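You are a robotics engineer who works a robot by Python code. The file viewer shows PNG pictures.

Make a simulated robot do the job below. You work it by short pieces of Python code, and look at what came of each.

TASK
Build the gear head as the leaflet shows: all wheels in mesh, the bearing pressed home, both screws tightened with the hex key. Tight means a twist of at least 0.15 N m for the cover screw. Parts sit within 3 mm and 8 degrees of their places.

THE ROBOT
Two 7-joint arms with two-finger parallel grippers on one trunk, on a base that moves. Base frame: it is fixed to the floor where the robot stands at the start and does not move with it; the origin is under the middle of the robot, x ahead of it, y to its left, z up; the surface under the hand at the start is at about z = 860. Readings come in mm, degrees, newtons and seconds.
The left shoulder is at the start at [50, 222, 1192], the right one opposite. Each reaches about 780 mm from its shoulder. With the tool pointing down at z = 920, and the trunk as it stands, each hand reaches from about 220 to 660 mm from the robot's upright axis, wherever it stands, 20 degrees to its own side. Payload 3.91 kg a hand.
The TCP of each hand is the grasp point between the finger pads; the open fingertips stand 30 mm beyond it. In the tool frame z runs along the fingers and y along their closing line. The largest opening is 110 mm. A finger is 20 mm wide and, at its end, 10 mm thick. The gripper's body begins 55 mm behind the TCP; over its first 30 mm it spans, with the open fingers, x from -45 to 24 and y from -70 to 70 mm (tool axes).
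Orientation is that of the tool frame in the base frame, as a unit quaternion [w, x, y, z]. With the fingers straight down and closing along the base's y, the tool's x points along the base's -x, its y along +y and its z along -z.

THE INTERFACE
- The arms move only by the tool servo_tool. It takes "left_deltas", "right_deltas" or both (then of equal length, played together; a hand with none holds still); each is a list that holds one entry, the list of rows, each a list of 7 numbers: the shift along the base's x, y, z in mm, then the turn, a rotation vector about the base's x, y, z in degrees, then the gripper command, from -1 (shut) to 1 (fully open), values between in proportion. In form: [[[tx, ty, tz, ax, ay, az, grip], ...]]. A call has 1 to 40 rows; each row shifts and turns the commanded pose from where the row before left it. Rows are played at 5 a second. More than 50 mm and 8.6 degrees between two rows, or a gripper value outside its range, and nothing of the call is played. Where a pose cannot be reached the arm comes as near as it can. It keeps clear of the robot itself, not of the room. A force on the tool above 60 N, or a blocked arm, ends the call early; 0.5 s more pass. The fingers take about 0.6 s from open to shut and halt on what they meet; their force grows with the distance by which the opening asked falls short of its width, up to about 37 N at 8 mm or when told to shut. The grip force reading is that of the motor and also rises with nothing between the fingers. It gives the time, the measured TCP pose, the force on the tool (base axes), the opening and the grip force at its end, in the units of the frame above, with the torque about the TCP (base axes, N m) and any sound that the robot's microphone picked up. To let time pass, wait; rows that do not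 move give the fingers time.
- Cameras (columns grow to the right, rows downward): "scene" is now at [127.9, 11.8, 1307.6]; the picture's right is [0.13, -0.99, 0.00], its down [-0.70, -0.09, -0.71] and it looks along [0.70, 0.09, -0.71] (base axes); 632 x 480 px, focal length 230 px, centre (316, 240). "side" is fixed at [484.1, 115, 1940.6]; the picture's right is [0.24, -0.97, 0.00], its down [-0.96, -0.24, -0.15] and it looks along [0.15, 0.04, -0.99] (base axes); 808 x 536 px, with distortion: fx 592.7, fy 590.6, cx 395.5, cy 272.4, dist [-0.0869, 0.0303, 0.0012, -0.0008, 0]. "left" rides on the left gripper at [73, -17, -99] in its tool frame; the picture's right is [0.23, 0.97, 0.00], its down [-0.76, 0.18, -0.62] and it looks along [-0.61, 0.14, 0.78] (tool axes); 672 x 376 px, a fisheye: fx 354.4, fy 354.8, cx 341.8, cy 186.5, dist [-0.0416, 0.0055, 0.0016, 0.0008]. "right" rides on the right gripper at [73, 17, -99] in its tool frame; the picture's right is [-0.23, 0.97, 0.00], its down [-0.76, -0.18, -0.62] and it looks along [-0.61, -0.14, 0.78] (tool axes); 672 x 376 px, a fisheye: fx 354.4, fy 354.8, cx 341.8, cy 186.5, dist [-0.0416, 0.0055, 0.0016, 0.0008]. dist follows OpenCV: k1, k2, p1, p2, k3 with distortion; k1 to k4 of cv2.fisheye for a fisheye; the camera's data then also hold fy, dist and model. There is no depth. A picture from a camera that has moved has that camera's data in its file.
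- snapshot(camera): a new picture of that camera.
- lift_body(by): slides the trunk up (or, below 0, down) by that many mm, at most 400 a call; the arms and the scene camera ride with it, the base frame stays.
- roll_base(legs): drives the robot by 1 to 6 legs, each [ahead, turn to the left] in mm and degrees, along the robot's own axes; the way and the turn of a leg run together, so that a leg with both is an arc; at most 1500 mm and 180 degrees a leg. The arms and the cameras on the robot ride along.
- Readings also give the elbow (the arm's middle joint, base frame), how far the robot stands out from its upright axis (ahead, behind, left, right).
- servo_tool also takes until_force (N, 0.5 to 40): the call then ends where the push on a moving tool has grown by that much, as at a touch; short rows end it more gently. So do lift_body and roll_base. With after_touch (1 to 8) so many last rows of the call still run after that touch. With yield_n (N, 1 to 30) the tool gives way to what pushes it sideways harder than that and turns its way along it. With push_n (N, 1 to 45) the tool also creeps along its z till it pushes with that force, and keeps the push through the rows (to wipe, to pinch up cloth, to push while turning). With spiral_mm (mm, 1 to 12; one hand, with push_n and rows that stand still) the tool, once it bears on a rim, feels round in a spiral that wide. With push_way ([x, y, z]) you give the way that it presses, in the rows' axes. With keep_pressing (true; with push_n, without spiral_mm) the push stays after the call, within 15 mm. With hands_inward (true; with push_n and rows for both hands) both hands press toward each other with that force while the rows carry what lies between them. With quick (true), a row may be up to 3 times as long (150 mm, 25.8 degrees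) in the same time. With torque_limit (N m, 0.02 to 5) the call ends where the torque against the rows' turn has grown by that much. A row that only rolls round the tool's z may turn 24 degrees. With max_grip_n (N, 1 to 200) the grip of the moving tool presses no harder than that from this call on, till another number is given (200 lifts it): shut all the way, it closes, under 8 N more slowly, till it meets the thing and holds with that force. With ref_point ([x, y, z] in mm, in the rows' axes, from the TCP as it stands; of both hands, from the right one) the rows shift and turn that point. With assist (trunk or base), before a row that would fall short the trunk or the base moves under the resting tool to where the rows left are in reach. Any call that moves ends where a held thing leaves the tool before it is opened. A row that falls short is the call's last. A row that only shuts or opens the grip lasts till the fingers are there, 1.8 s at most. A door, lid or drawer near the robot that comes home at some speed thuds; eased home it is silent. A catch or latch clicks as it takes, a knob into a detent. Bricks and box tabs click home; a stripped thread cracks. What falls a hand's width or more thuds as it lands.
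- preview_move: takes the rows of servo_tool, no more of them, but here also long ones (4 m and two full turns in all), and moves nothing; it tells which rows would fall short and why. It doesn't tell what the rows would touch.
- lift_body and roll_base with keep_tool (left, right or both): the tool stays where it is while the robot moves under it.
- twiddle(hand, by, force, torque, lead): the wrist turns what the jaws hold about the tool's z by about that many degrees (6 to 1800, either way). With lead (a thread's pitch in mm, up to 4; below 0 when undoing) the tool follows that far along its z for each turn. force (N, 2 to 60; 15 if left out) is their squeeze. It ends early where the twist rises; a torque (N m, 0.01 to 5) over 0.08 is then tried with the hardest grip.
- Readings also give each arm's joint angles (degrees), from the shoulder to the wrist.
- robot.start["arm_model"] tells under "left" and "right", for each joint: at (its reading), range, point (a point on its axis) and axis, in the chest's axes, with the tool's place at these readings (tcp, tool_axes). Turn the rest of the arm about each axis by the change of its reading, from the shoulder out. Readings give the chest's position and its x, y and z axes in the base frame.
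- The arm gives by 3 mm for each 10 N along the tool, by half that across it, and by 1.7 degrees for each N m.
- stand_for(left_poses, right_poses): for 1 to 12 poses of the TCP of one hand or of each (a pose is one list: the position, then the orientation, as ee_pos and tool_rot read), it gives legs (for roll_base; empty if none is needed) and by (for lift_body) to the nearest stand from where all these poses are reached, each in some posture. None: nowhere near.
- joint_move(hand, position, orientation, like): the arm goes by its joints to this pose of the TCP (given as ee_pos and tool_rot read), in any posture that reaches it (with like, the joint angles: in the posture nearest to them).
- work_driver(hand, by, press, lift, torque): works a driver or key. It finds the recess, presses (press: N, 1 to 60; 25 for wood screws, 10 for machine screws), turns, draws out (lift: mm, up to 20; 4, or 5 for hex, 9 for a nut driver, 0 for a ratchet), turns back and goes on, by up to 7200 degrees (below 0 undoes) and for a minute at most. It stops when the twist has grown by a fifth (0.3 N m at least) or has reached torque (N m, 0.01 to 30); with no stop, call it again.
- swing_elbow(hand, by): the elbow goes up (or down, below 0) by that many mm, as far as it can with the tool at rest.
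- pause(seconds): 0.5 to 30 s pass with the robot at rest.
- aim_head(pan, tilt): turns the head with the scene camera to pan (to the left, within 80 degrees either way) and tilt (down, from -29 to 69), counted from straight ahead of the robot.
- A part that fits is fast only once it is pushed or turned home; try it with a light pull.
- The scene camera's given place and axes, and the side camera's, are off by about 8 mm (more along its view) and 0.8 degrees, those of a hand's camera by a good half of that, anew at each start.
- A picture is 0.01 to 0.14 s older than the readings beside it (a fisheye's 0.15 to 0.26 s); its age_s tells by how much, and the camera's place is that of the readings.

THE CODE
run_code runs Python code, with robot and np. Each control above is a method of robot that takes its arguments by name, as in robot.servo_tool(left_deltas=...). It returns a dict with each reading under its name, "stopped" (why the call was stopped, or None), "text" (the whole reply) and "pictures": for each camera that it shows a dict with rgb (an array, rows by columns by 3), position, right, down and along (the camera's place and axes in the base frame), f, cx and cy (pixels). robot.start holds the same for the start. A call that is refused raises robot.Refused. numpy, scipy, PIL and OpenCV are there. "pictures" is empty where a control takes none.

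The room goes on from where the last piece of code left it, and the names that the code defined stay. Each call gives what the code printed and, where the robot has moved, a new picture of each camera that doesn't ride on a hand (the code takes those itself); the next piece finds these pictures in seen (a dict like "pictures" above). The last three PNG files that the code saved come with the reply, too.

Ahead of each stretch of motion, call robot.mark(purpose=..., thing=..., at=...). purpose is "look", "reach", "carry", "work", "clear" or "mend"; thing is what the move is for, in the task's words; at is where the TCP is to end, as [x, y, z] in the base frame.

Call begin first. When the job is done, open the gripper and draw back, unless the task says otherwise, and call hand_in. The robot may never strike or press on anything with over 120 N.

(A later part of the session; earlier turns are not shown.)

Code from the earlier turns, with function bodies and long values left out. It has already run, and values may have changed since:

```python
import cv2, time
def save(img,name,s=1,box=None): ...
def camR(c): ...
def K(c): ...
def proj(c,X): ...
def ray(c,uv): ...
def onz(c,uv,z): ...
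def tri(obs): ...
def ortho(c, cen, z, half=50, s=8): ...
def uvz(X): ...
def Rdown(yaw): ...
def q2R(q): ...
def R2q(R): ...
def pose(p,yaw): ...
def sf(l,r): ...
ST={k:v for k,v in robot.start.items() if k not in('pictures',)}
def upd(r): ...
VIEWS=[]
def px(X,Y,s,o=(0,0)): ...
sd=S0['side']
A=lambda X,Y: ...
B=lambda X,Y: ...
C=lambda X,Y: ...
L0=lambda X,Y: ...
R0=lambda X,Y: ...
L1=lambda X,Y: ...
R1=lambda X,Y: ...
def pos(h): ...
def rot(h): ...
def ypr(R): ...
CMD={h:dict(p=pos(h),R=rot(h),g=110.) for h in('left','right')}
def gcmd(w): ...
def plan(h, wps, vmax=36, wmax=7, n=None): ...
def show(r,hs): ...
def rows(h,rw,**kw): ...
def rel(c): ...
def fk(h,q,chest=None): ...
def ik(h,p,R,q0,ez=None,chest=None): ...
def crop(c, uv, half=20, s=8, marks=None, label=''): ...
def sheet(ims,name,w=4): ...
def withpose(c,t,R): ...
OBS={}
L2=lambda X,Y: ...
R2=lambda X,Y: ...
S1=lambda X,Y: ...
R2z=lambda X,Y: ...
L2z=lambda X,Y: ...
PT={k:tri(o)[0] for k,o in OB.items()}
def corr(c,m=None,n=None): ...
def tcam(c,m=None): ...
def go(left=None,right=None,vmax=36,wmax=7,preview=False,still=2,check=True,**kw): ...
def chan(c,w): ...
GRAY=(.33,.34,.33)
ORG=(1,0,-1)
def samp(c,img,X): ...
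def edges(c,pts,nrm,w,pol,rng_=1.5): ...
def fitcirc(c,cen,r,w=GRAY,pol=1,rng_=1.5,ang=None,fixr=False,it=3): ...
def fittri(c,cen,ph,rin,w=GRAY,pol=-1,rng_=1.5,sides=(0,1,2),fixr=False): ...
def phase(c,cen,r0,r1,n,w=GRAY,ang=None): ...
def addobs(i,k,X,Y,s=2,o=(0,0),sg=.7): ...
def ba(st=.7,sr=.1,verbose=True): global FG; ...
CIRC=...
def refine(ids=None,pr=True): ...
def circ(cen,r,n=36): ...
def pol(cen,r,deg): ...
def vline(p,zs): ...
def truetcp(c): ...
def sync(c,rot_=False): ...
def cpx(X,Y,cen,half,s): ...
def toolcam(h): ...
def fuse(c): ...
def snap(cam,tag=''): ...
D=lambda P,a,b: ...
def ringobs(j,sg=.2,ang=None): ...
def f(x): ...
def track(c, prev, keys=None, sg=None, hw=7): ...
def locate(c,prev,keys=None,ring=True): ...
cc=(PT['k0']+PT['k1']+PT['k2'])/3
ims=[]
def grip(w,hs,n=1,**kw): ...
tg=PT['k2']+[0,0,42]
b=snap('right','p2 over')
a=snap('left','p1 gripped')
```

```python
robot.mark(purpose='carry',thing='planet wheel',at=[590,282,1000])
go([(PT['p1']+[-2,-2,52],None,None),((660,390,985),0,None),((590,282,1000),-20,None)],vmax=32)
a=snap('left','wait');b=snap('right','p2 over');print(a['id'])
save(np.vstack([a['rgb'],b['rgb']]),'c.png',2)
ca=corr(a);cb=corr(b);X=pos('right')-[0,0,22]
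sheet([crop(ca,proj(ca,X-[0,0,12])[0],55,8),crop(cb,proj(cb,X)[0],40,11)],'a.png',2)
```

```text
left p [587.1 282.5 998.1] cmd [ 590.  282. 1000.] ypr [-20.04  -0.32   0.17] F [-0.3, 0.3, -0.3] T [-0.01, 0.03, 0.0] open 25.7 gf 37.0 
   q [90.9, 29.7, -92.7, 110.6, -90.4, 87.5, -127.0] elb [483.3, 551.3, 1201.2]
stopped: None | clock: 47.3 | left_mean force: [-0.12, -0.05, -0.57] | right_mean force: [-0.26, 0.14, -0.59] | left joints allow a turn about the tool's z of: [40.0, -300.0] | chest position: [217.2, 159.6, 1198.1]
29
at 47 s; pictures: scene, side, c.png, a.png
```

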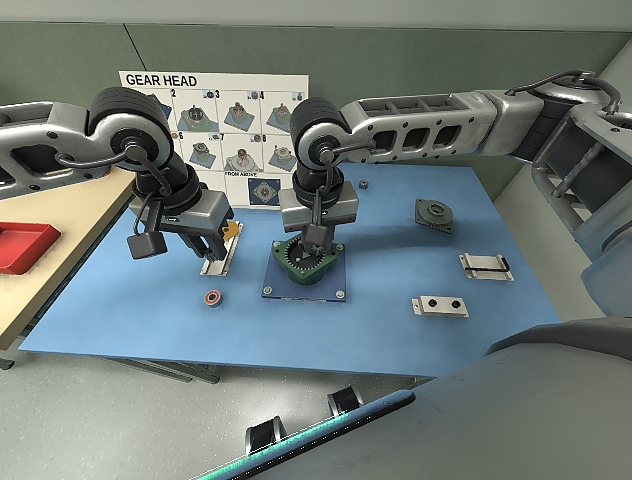

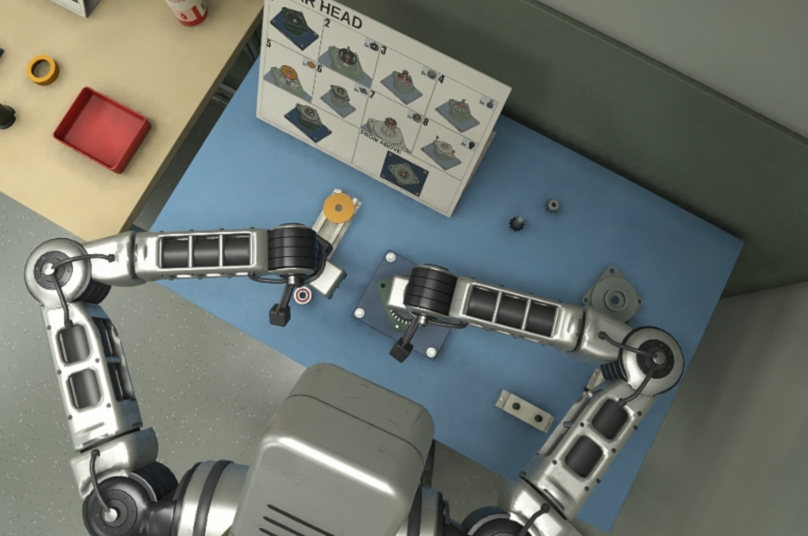

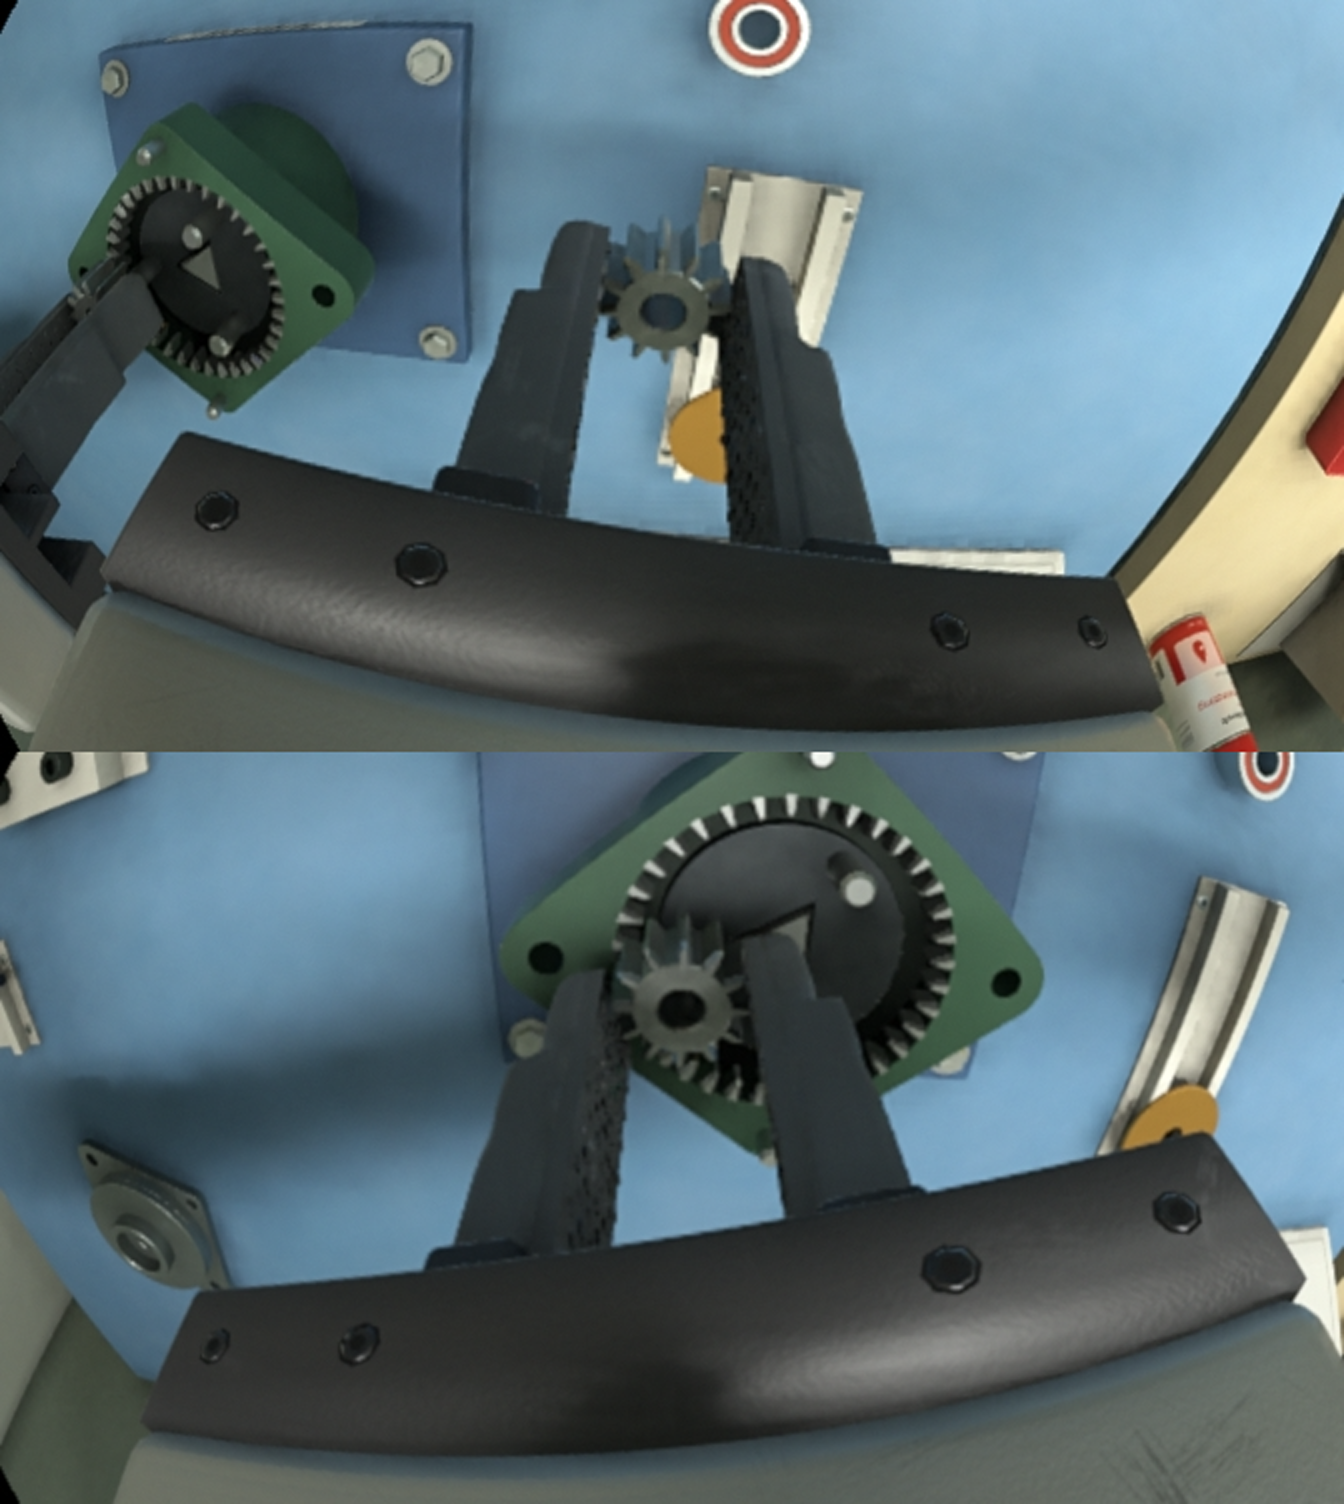

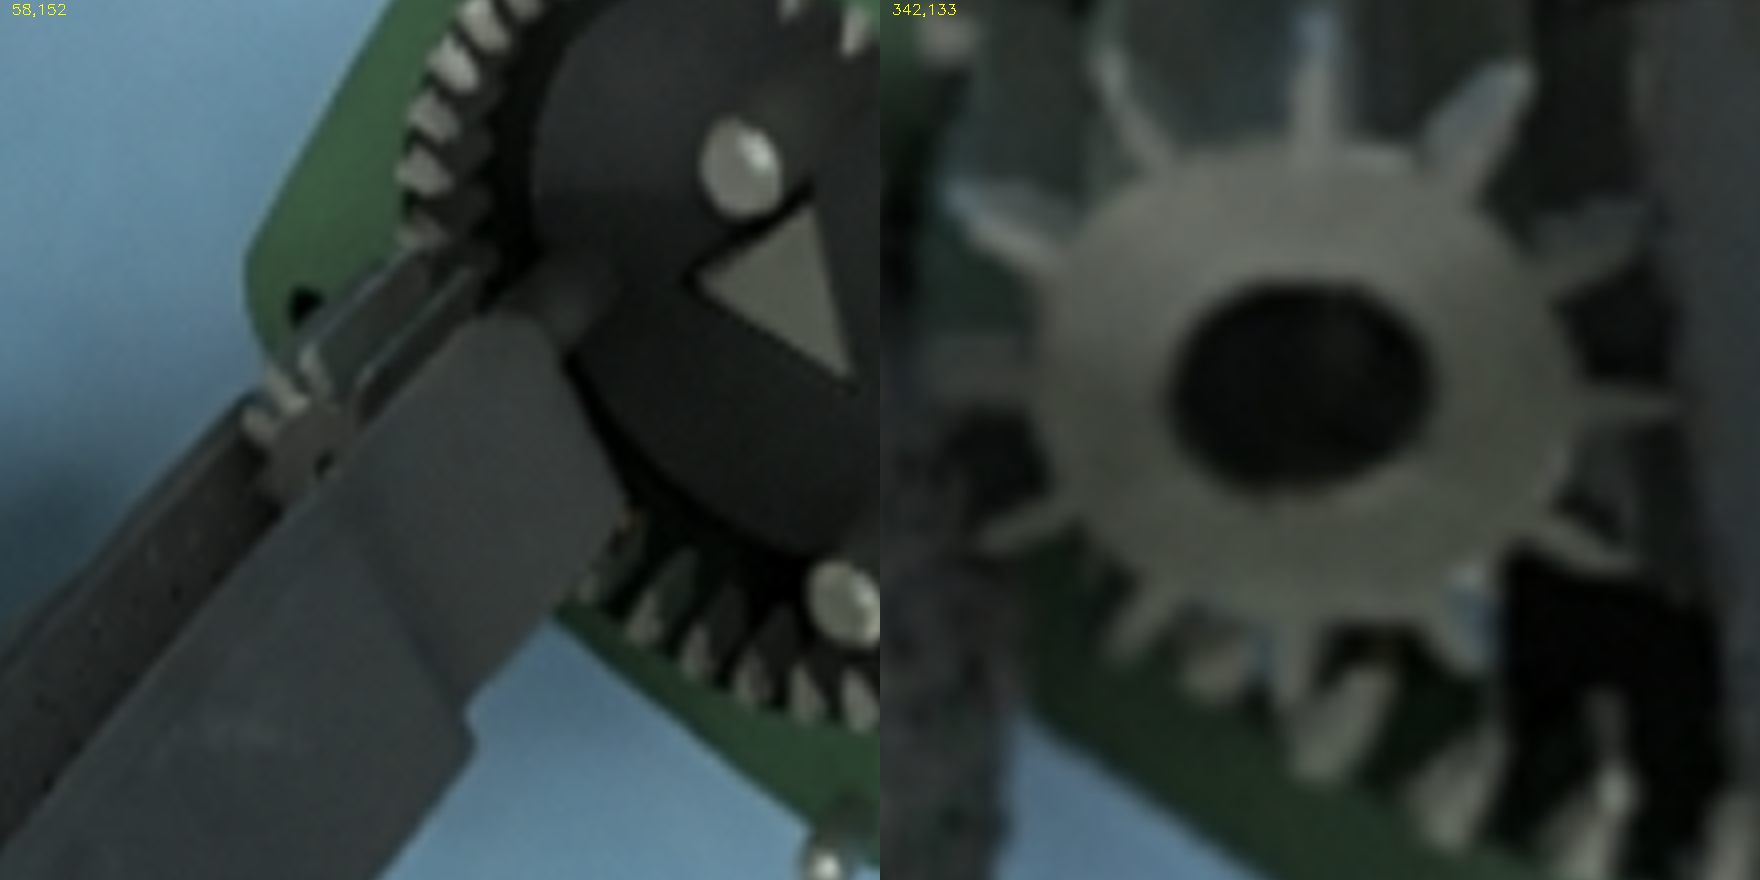

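```python
for k,X,Y in[('hL',323,296),('tri',203,267),('k1',191,238),('k0',219,347),('dB',212,412),('dF',143,157),('bea',759,29),('bFL',427,64),('bBL',435,346),('bFR',109,82)]: addobs(29,k,X,Y)
for k,X,Y in[('hL',1006,983),('hR',545,958),('k1',859,891),('dF',822,757),('bea',1269,765),('covN',91,1160)]: addobs(30,k,X,Y-752)
for k in('k0','k1','k2'): CIRC[k]=(3.1,GRAY,-1)
ba(st=.6,verbose=False);refine([29,30]);ringobs(29,.4);ringobs(30,.4,ang=np.arange(50,235,4));ba(st=.6,verbose=29)
ca=corr(VIEWS[29]);cb=corr(VIEWS[30]);p,R=truetcp(VIEWS[30]);print(p,ypr(R))
def heldgear(c,zt):
    cc=corr(c);p,R=truetcp(c);z=p[2]-zt
    g=cv2.GaussianBlur(cv2.cvtColor(c['rgb'],cv2.COLOR_RGB2GRAY),(0,0),2)
    X=onz(cc,HG[c['cam']],z)[0];o=fitcirc(cc,X,4.3,ORG if HGW[c['cam']] else GRAY,1,1.2);o2=fitcirc(cc,o[0],9.4,GRAY,-1,1)
    return o,o2,phase(cc,o[0],10,12,12)
HG={'right':px(681,1009-752,2),'left':px(663,311,2)};HGW={'right':0,'left':0}
ims=[]
for zt in(20.5,22,23.5):
    o,o2,ph=heldgear(VIEWS[30],zt);print(zt,o,o2,ph,R.inv().apply(o[0]-p))
    Mk=np.vstack([pol(o[0],12.7,ph[0]+np.arange(12)*30),pol(o[0]-[0,0,16],13.5,ph[0]+np.arange(12)*30),circ(o[0],4.3,16),circ(o[0],9.4,24)])
    ims.append(crop(ca,(50,147),20,15,proj(ca,Mk),str(zt)))
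sheet(ims,'a.png',3);print(PT['k2'])
```

```text
29 hL (4.03, 0.084, 60) [-0.05 -0.28]; 
 29 tri [588.88 120.34  16.65   5.24] 0.08058804881405646
29 k1 (4.22, 0.13, 60) [ 0.3  -0.34]; 29 k0 (4.35, 0.138, 60) [-0.19 -0.61]; 30 hL (4.05, 0.066, 60) [-0.08 -0.11]; 30 hR (4.08, 0.051, 60) [0.2  0.04]; 30 k1 (3.1, 0.052, 60) [0.22 0.4 ]; 29 ring (array([588.84, 120.53, 929.39]), 39.62, 0.17, 51) (0.41, 10.2)
30 ring (array([588.53, 120.67, 929.39]), 39.43, 0.272, 47) (0.54, 21.0)
29 left n 11 rms 0.32 [ 0.88 -0.33  0.35 -0.06 -0.07  0.1 ] []
30 right n 7 rms 0.86 [ 0.51  0.22 -0.07 -0.06 -0.01  0.11] [('bea', [-0.7, -2.9])]
finger rms 0.56 [ 9.5   0.66 30.  ]
{'left': array([ 2.22, -0.57,  1.11,  0.31,  0.38, -0.28]), 'right': array([-3.1 ,  3.08,  7.15, -0.42,  0.44,  0.12]), 'scene': array([-0.19,  1.03, -1.55, -0.63,  0.91,  0.72]), 'side': array([ 2.53,  0.7 ,  7.09, -0.29, -0.47, -0.03])}
cost 323.8289638431767 454
{'bBL': [663.3, 176.5, 874.3], 'bBR': [627.1, 35.3, 874.4], 'bFL': [550.9, 206.4, 874.4], 'bFR': [514.4, 63.4, 874.4], 'bea': [556.2, 313.1, 874.6], 'c0': [660.9, 221.7, 886.0], 'c1': [622.9, 238.5, 884.5], 'c2': [627.5, 198.4, 894.6], 'covF': [738.7, -222.8, 866.8], 'covL': [675.8, -188.4, 862.5], 'covN': [632.1, -247.5, 864.7], 'dB': [637.3, 107.9, 938.3], 'dF': [540.4, 133.5, 938.4], 'hL': [602.6, 174.0, 929.4], 'hR': [575.1, 67.3, 929.3], 'k0': [611.3, 127.0, 935.6], 'k1': [571.1, 137.6, 935.7], 'k2': [582.3, 97.1, 936.1], 'p1': [718.2, 481.6, 876.1], 'p2': [585.4, -52.8, 876.0], 'p3': [832.1, -91.3, 876.0], 'pinL': [664.1, 330.5, 892.0], 'pinN': [625.3, 315.9, 892.1], 'pinR': [657.5, 289.5, 892.1], 'ring': [588.8, 120.7, 929.4], 's1': [459.9, -102.2, 883.2], 's2': [448.6, -144.8, 883.7], 'sun': [780.9, -32.5, 902.8], 'tri': [588.9, 120.6, 918.7], 'was':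 [729.7, 292.8, 872.4]}
[581.64  97.9  978.57] [ 0.56  0.02 -0.16]
20.5 (array([579.23,  97.72, 958.07]), 4.36, 0.127, 60) (array([579.34,  97.89, 958.07]), 9.51, 0.152, 55) (15.89, 10.0) [ 2.39 -0.1  20.5 ]
22 (array([580.15,  97.51, 956.57]), 4.46, 0.122, 60) (array([580.17,  97.71, 956.57]), 9.63, 0.154, 55) (15.9, 9.9) [ 1.49 -0.31 22.  ]
23.5 (array([580.99,  97.33, 955.07]), 4.53, 0.119, 60) (array([581.01,  97.53, 955.07]), 9.76, 0.156, 55) (15.9, 9.8) [ 0.64 -0.5  23.5 ]
[582.35  97.13 936.08]
at 47 s; pictures: a.png
```

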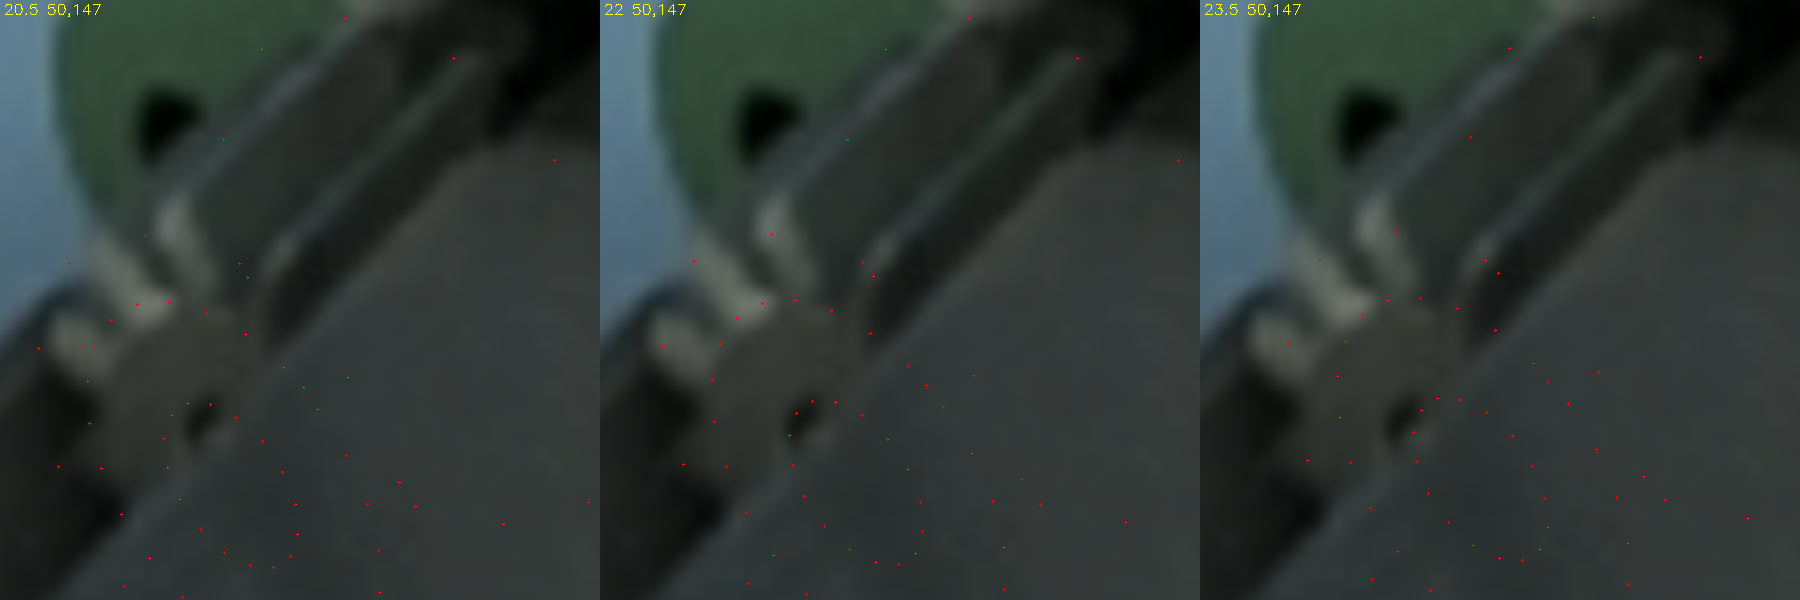

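```python
del OBS[(30,'bea')]
for k in('k0','k1'): OBS[(29,k)]=(OBS[(29,k)][0],1.2)
sync(VIEWS[30],True)
robot.mark(purpose='carry',thing='planet wheel',at=[584,97.4,960])
rows('right',[[1.45,-.3,-1,0,0,-.2],[1,-.2,-1.8,0,0,-.2],[0]*6,[0]*6])
b=snap('right');cb=locate(b,30,['hL','hR','k1','dF','covN'],ring=False);print(heldgear(b,21.6),PT['k2'])
```

```text
sync right true [581.64  97.9  978.57] [ 0.56  0.02 -0.16] cmd was [582.53  97.19 978.33] [0.4 0.  0. ]
right p [585.9  97.6 976.3] cmd [584.09  97.4  975.77] ypr [0. 0. 0.] F [0.2, 0.9, -0.3] T [-0.03, -0.02, 0.01] open 25.7 gf 36.8 
   q [82.1, 38.8, -87.9, 119.9, -96.7, 90.7, -91.2] elb [557.0, -188.7, 1164.8]
stopped: None | clock: 48.2 | left_mean force: [-0.14, -0.07, -0.53] | right_mean force: [0.06, -0.26, 0.18] | right joints allow a turn about the tool's z of: [270.0, -80.0] | chest position: [217.1, 159.5, 1198.1]
tracked ['hL', 'hR', 'k1', 'covN']
{'hL': [-0.0, -0.1], 'hR': [-0.0, 0.1], 'k1': [0.2, -0.1], 'covN': [-0.3, -0.4]} [ 0.03  0.08  0.04 -0.05  0.02  0.05]
true tcp [585.38  97.3  975.58] [ 0.05  0.03 -0.1 ]
((array([583.66,  96.98, 953.98]), 4.41, 0.103, 60), (array([583.73,  97.25, 953.98]), 9.59, 0.182, 56), (15.41, 8.9)) [582.38  97.12 936.27]
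at 48 s; pictures: scene, side
```

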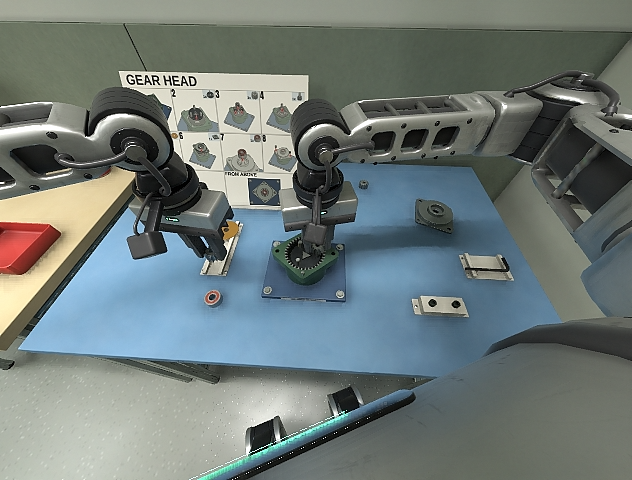

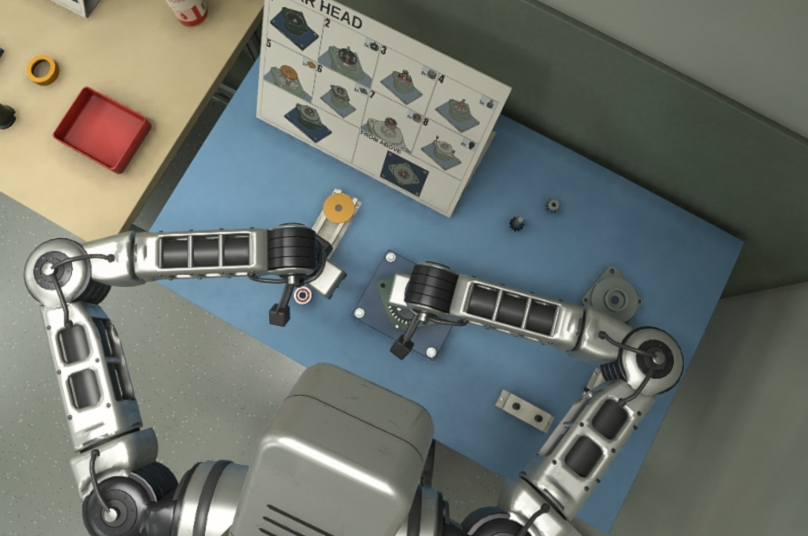

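```python
sync(b,True)
rows('right',[[-1.0,0,-1.2,0,0,0],[0]*6,[0]*6])
b=snap('right');cb=locate(b,30,['hL','hR','k1','dF','covN'],ring=False);o=heldgear(b,21.6);print(o,PT['k2'])
```

```text
sync right true [585.38  97.3  975.58] [ 0.05  0.03 -0.1 ] cmd was [584.09  97.4  975.77] [ 0.16  0.02 -0.16]
right p [585.5  97.7 976.3] cmd [584.38  97.3  974.38] ypr [ 0.   -0.11  0.  ] F [1.2, -0.1, 3.3] T [-0.01, -0.03, 0.02] open 25.7 gf 37.0 
   q [82.1, 38.8, -87.9, 120.1, -96.9, 90.7, -91.0] elb [557.0, -188.7, 1164.8]
stopped: None | clock: 48.9 | left_mean force: [0.07, 0.08, -0.22] | right_mean force: [0.53, -0.1, 2.78] | right joints allow a turn about the tool's z of: [270.0, -80.0] | chest position: [217.1, 159.5, 1198.1]
tracked ['hL', 'hR', 'k1', 'covN']
{'hL': [-0.0, -0.1], 'hR': [-0.0, 0.1], 'k1': [0.1, -0.0], 'covN': [-0.1, -0.3]} [-0.28 -0.54 -0.23 -0.06  0.05  0.01]
true tcp [585.1   97.43 975.63] [ 0.02 -0.04 -0.11]
((array([583.5 ,  97.07, 954.03]), 4.48, 0.102, 60), (array([583.41,  97.34, 954.03]), 9.63, 0.202, 57), (15.24, 8.7)) [582.41  97.14 936.3 ]
at 49 s; pictures: scene, side
```

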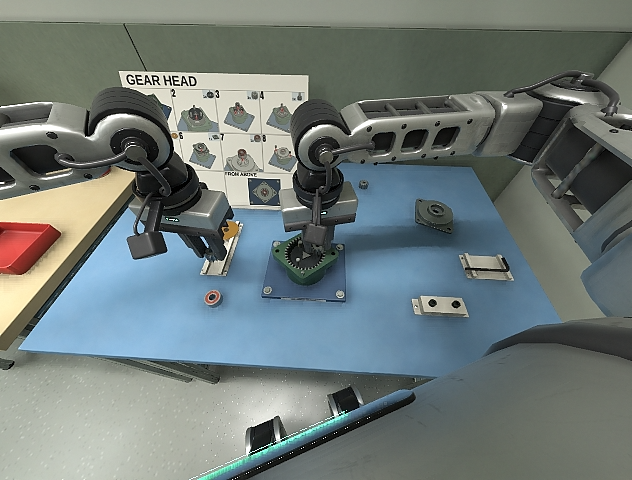

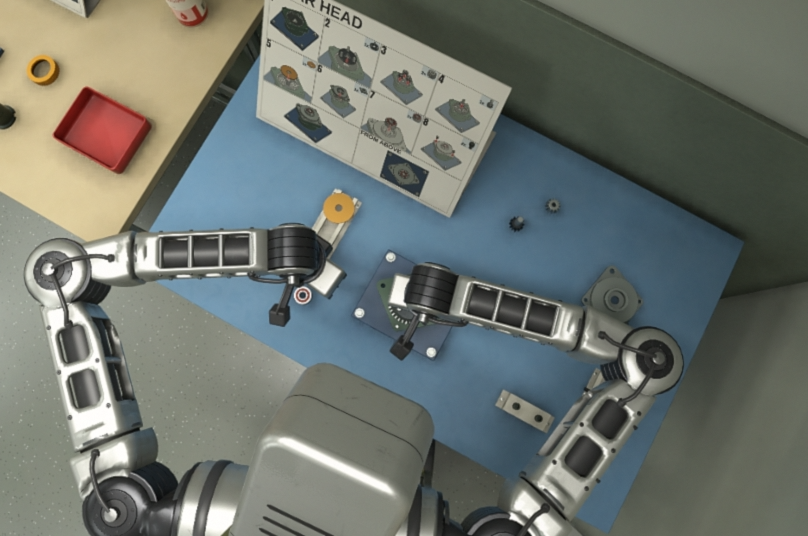

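```python
rows('right',[[-.5,0,.2,0,0,0],[-.5,0,0,0,0,0],[0]*6,[0]*6,[0]*6])
b=snap('right');cb=locate(b,30,['hL','hR','k1','dF','covN'],ring=False);o=heldgear(b,21.6);print(o,PT['k2'])
a=snap('left');sheet([crop(a,(62,142),35,12),crop(b,(342,120),60,7)],'a.png',2)
```

```text
right p [584.6  96.4 973.4] cmd [583.38  97.3  974.58] ypr [0. 0. 0.] F [-0.3, 0.2, 0.1] T [0.03, 0.01, 0.01] open 25.7 gf 36.7 
   q [82.0, 38.8, -88.0, 120.1, -96.9, 90.7, -91.0] elb [559.9, -189.5, 1165.5]
stopped: None | clock: 50.1 | left_mean force: [-0.21, 0.12, -0.55] | right_mean force: [0.3, -0.37, 1.84] | right joints allow a turn about the tool's z of: [270.0, -80.0] | chest position: [217.1, 159.5, 1198.0]
tracked ['hL', 'hR', 'k1', 'covN']
{'hL': [0.1, -0.1], 'hR': [-0.1, 0.1], 'k1': [0.1, 0.1], 'covN': [-0.4, -0.2]} [ 0.57  0.56  1.47  0.01 -0.07  0.05]
true tcp [585.08  97.36 975.21] [ 0.05 -0.04 -0.05]
((array([583.44,  97.03, 953.61]), 4.52, 0.089, 60), (array([583.51,  97.31, 953.61]), 9.58, 0.183, 57), (15.22, 8.4)) [582.37  97.07 936.2 ]
at 50 s; pictures: scene, side, a.png
```

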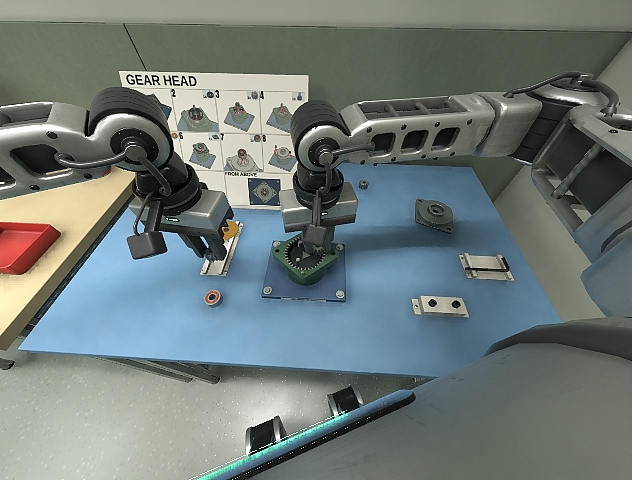

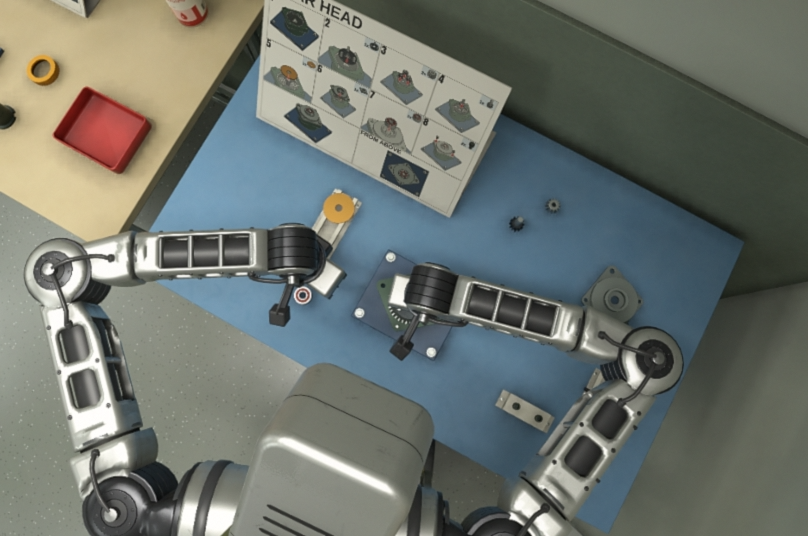

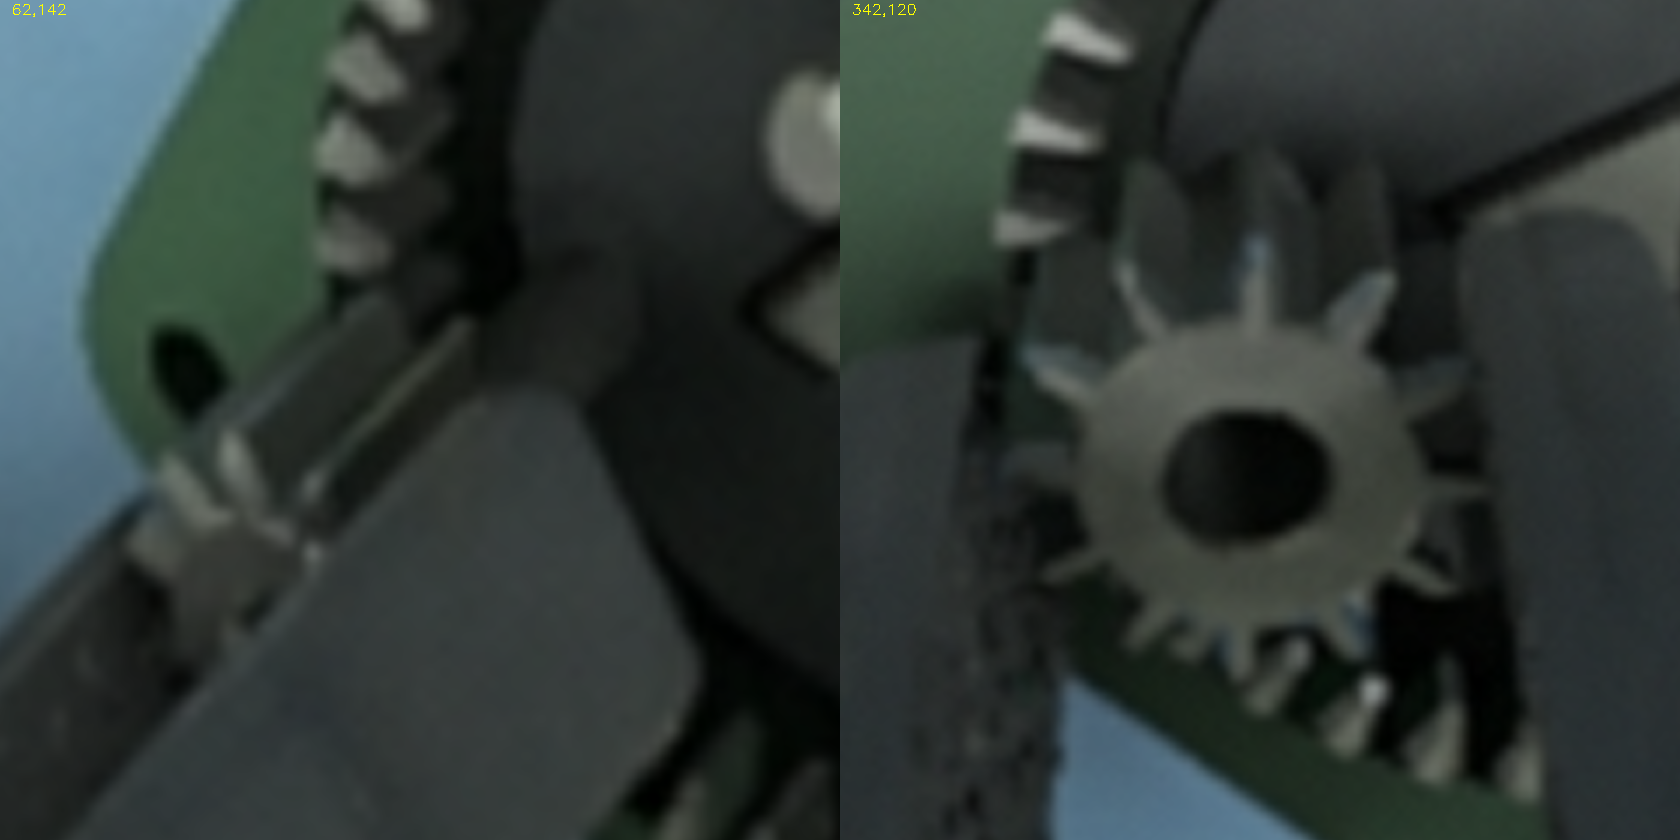

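```python
rows('right',[[-.6,0,0,0,0,0],[-.6,0,0,0,0,0],[0]*6,[0]*6,[0]*6])
b=snap('right');cb=locate(b,30,['hL','hR','k1','dF','covN'],ring=False);o=heldgear(b,21.6);print(o,PT['k2'])
```

```text
right p [583.   97.8 974.8] cmd [582.18  97.3  974.58] ypr [0. 0. 0.] F [-0.5, -0.2, -0.8] T [0.0, 0.01, -0.01] open 25.7 gf 37.2 
   q [82.0, 38.7, -88.0, 120.3, -97.0, 90.6, -90.8] elb [559.9, -189.5, 1165.5]
stopped: None | clock: 51.2 | left_mean force: [-0.07, -0.05, -0.54] | right_mean force: [0.12, 0.1, -0.5] | right joints allow a turn about the tool's z of: [270.0, -80.0] | chest position: [217.1, 159.5, 1198.1]
tracked ['hL', 'hR', 'k1', 'covN']
{'hL': [-0.0, -0.0], 'hR': [0.0, 0.1], 'k1': [0.1, -0.1], 'covN': [-0.2, -0.2]} [ 0.35  0.27  0.08 -0.01 -0.01  0.04]
true tcp [583.25  97.46 974.19] [ 0.05 -0.03 -0.05]
((array([581.63,  97.13, 952.59]), 4.46, 0.108, 60), (array([581.67,  97.43, 952.59]), 9.57, 0.199, 56), (14.73, 10.0)) [582.34  97.08 936.22]
at 51 s; pictures: scene, side
```

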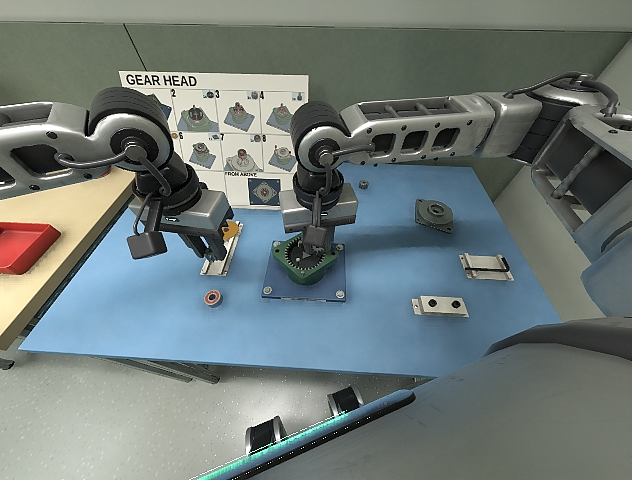

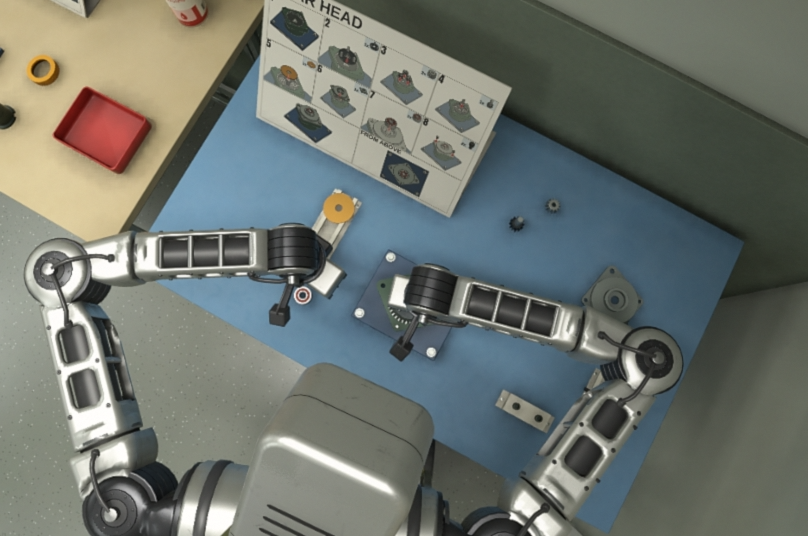

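```python
sync(b,True)
rows('right',[[.3,-.1,-.8,0,0,.3],[.1,0,-1,0,0,.2]]+[[0,0,-1.24,0,0,0]]*10+[[0]*6]*2,until_force=6)
b=snap('right');cb=locate(b,30,['hL','hR','k1','dF','covN'],ring=False);o=heldgear(b,21.6);print(o,PT['k2'])
a=snap('left');sheet([crop(a,(72,137),35,12),crop(b,(342,120),60,7)],'a.png',2)
```

```text
sync right true [583.25  97.46 974.19] [ 0.05 -0.03 -0.05] cmd was [582.18  97.3  974.58] [ 0.05  0.03 -0.1 ]
right p [584.8  98.2 961.3] cmd [583.65  97.36 959.99] ypr [ 0.46  0.   -0.23] F [0.7, 0.1, 3.3] T [-0.01, 0.02, 0.01] open 25.7 gf 37.0 
   q [80.5, 38.7, -89.1, 119.8, -98.9, 89.5, -91.6] elb [559.8, -191.6, 1158.0]
stopped: None | clock: 54.2 | left_mean force: [-0.02, -0.08, -0.68] | right_mean force: [0.76, -0.38, 2.63] | right joints allow a turn about the tool's z of: [270.0, -80.0] | chest position: [217.0, 159.5, 1198.1]
tracked ['hL', 'hR', 'k1', 'covN']
{'hL': [-0.0, -0.0], 'hR': [-0.0, 0.0], 'k1': [0.0, -0.0], 'covN': [0.4, -0.1]} [-0.74 -0.42 -0.57 -0.01  0.07  0.03]
true tcp [583.95  97.33 960.88] [ 0.52  0.05 -0.21]
((array([582.01,  97.08, 939.28]), 4.32, 0.115, 60), (array([582.22,  97.1 , 939.28]), 9.63, 0.199, 54), (15.46, 11.0)) [582.39  97.13 936.24]
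at 54 s; pictures: scene, side, a.png
```

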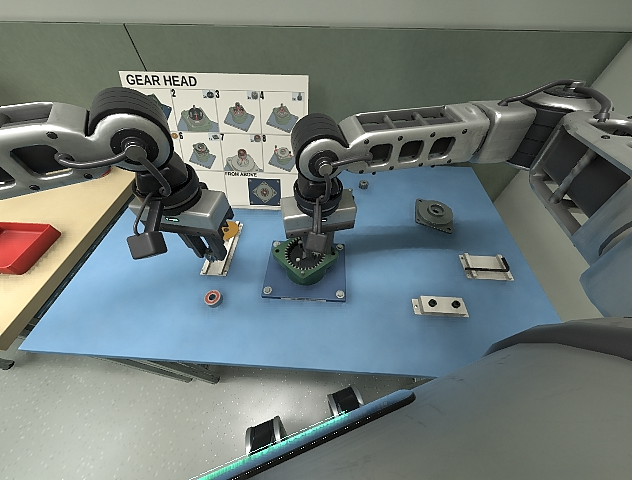

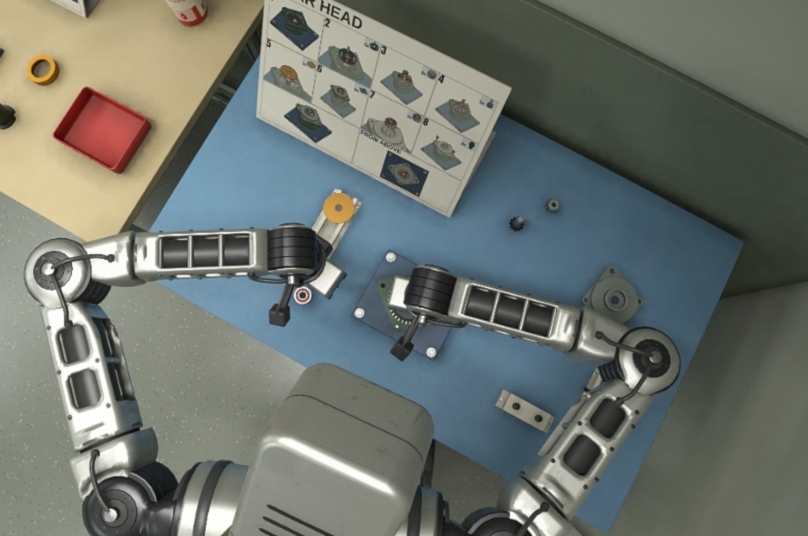

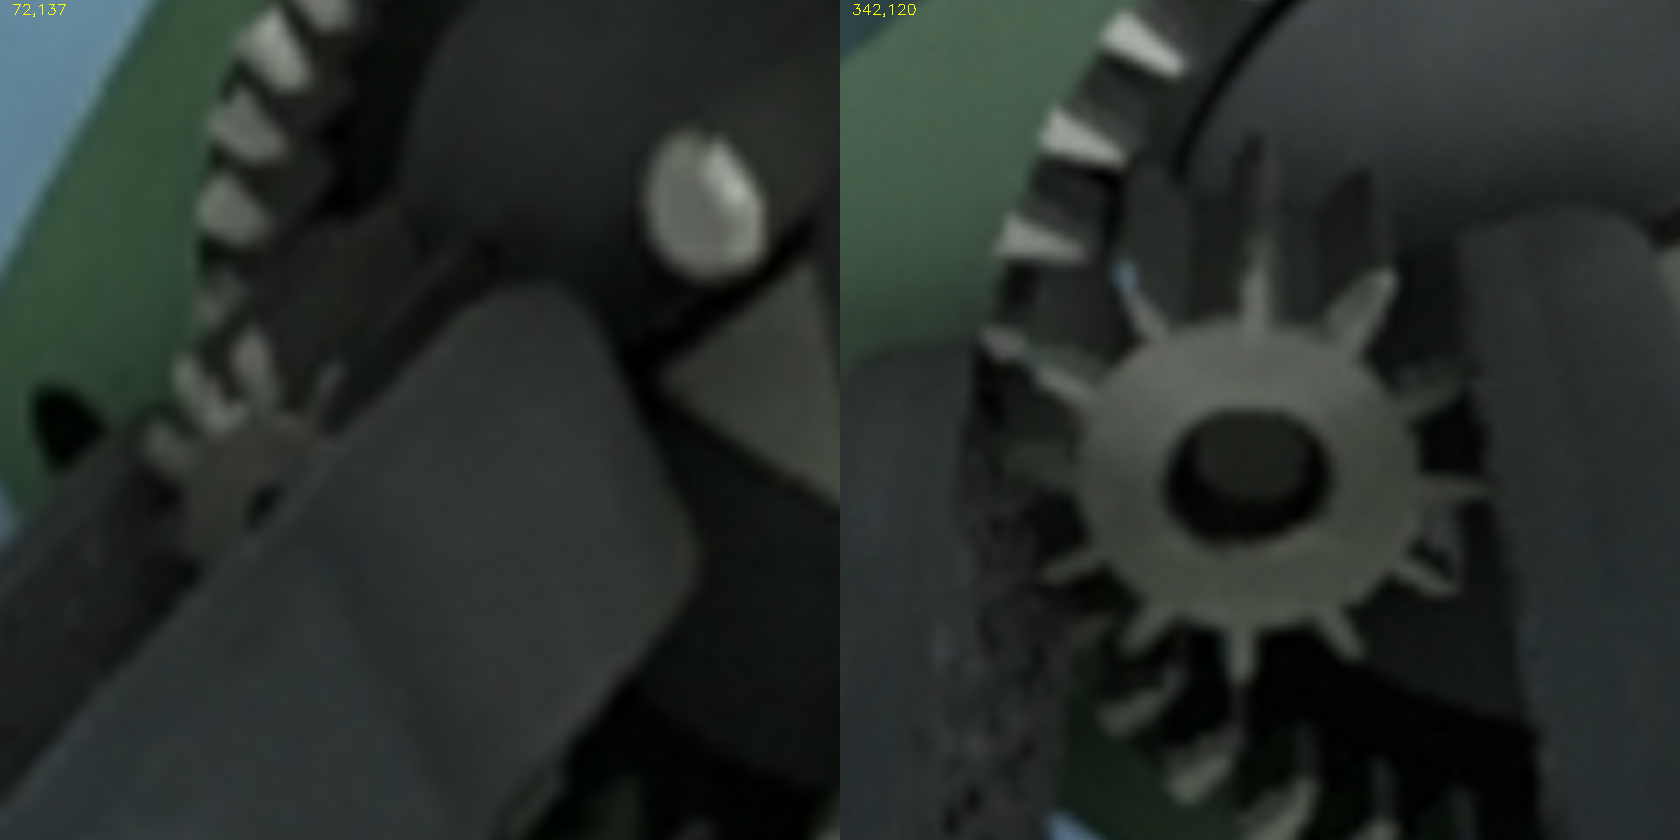

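```python
c=corr(sd);ph3=phase(c,onz(c,OBS[(7,'p3')][0],876)[0],10,12.5,12);print(ph3)
y3=(ph3[0]+15+15)%30-15
robot.mark(purpose='clear',thing='planet wheel',at=[584,97,985])
rows('right',[[0,0,.8,0,0,0,34],[0,0,.5,0,0,0,34],[0,0,4,0,0,0,34],[0,0,10,0,0,0,34],[0,0,10,0,0,0,34]])
sync(VIEWS[29],True)
robot.mark(purpose='reach',thing='planet wheel',at=(PT['p3']+[0,0,50]).tolist())
tl=PT['k1']+[0,0,44]
go([((588,262,1000),-22,None),(tl+[3,20,14],-29.6,None),(tl,None,None)],[((640,10,1005),y3,42),(PT['p3']+[-12,0,100],None,None),(PT['p3']+[0,0,50],None,None)],vmax=30)
a=snap('left','p1 over');b=snap('right','p3 pre');print(a['id'])
save(np.vstack([a['rgb'],b['rgb']]),'c.png',2)
```

```text
(8.4, 2.6)
right p [583.4  98.4 986.9] cmd [583.65  97.36 985.29] ypr [ 0.46 -0.11 -0.23] F [-0.4, 0.2, 0.0] T [0.0, 0.0, 0.01] open 33.7 gf 0.0 
   q [83.2, 38.6, -86.7, 120.6, -95.2, 92.0, -90.8] elb [562.3, -188.2, 1167.3]
stopped: None | clock: 55.8 | right joints allow a turn about the tool's z of: [260.0, -80.0] | chest position: [217.1, 159.5, 1198.1]
sync left true [588.52 282.5  999.16] [-20.04  -0.4    0.16] cmd was [ 590.  282. 1000.] [-20.   0.   0.]
left p [569.7 135.4 979.9] cmd [571.12 137.46 980.02] ypr [-29.55   0.36   0.02] F [-0.1, -0.9, -0.3] T [-0.01, 0.03, 0.0] open 25.7 gf 36.5 
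   q [88.4, 2.8, -93.5, 96.9, -91.7, 86.8, -123.3] elb [533.4, 422.9, 1187.2]
right p [830.7 -90.5 926.1] cmd [832.25 -91.19 925.93] ypr [-6.77 -0.24 -0.1 ] F [0.5, 0.4, -0.1] T [-0.05, -0.04, 0.03] open 40.5 gf 0.0 
   q [78.6, 37.8, -84.4, 53.6, -96.6, 83.3, -149.8] elb [562.2, -188.0, 1152.2]
stopped: None | clock: 59.3 | left_mean force: [-0.15, -0.05, -0.65] | right_mean force: [0.37, -0.36, -0.13] | left joints allow a turn about the tool's z of: [40.0, -290.0] | right joints allow a turn about the tool's z of: [320.0, -20.0] | chest position: [217.1, 159.5, 1198.1]
38
at 59 s; pictures: scene, side, c.png
```

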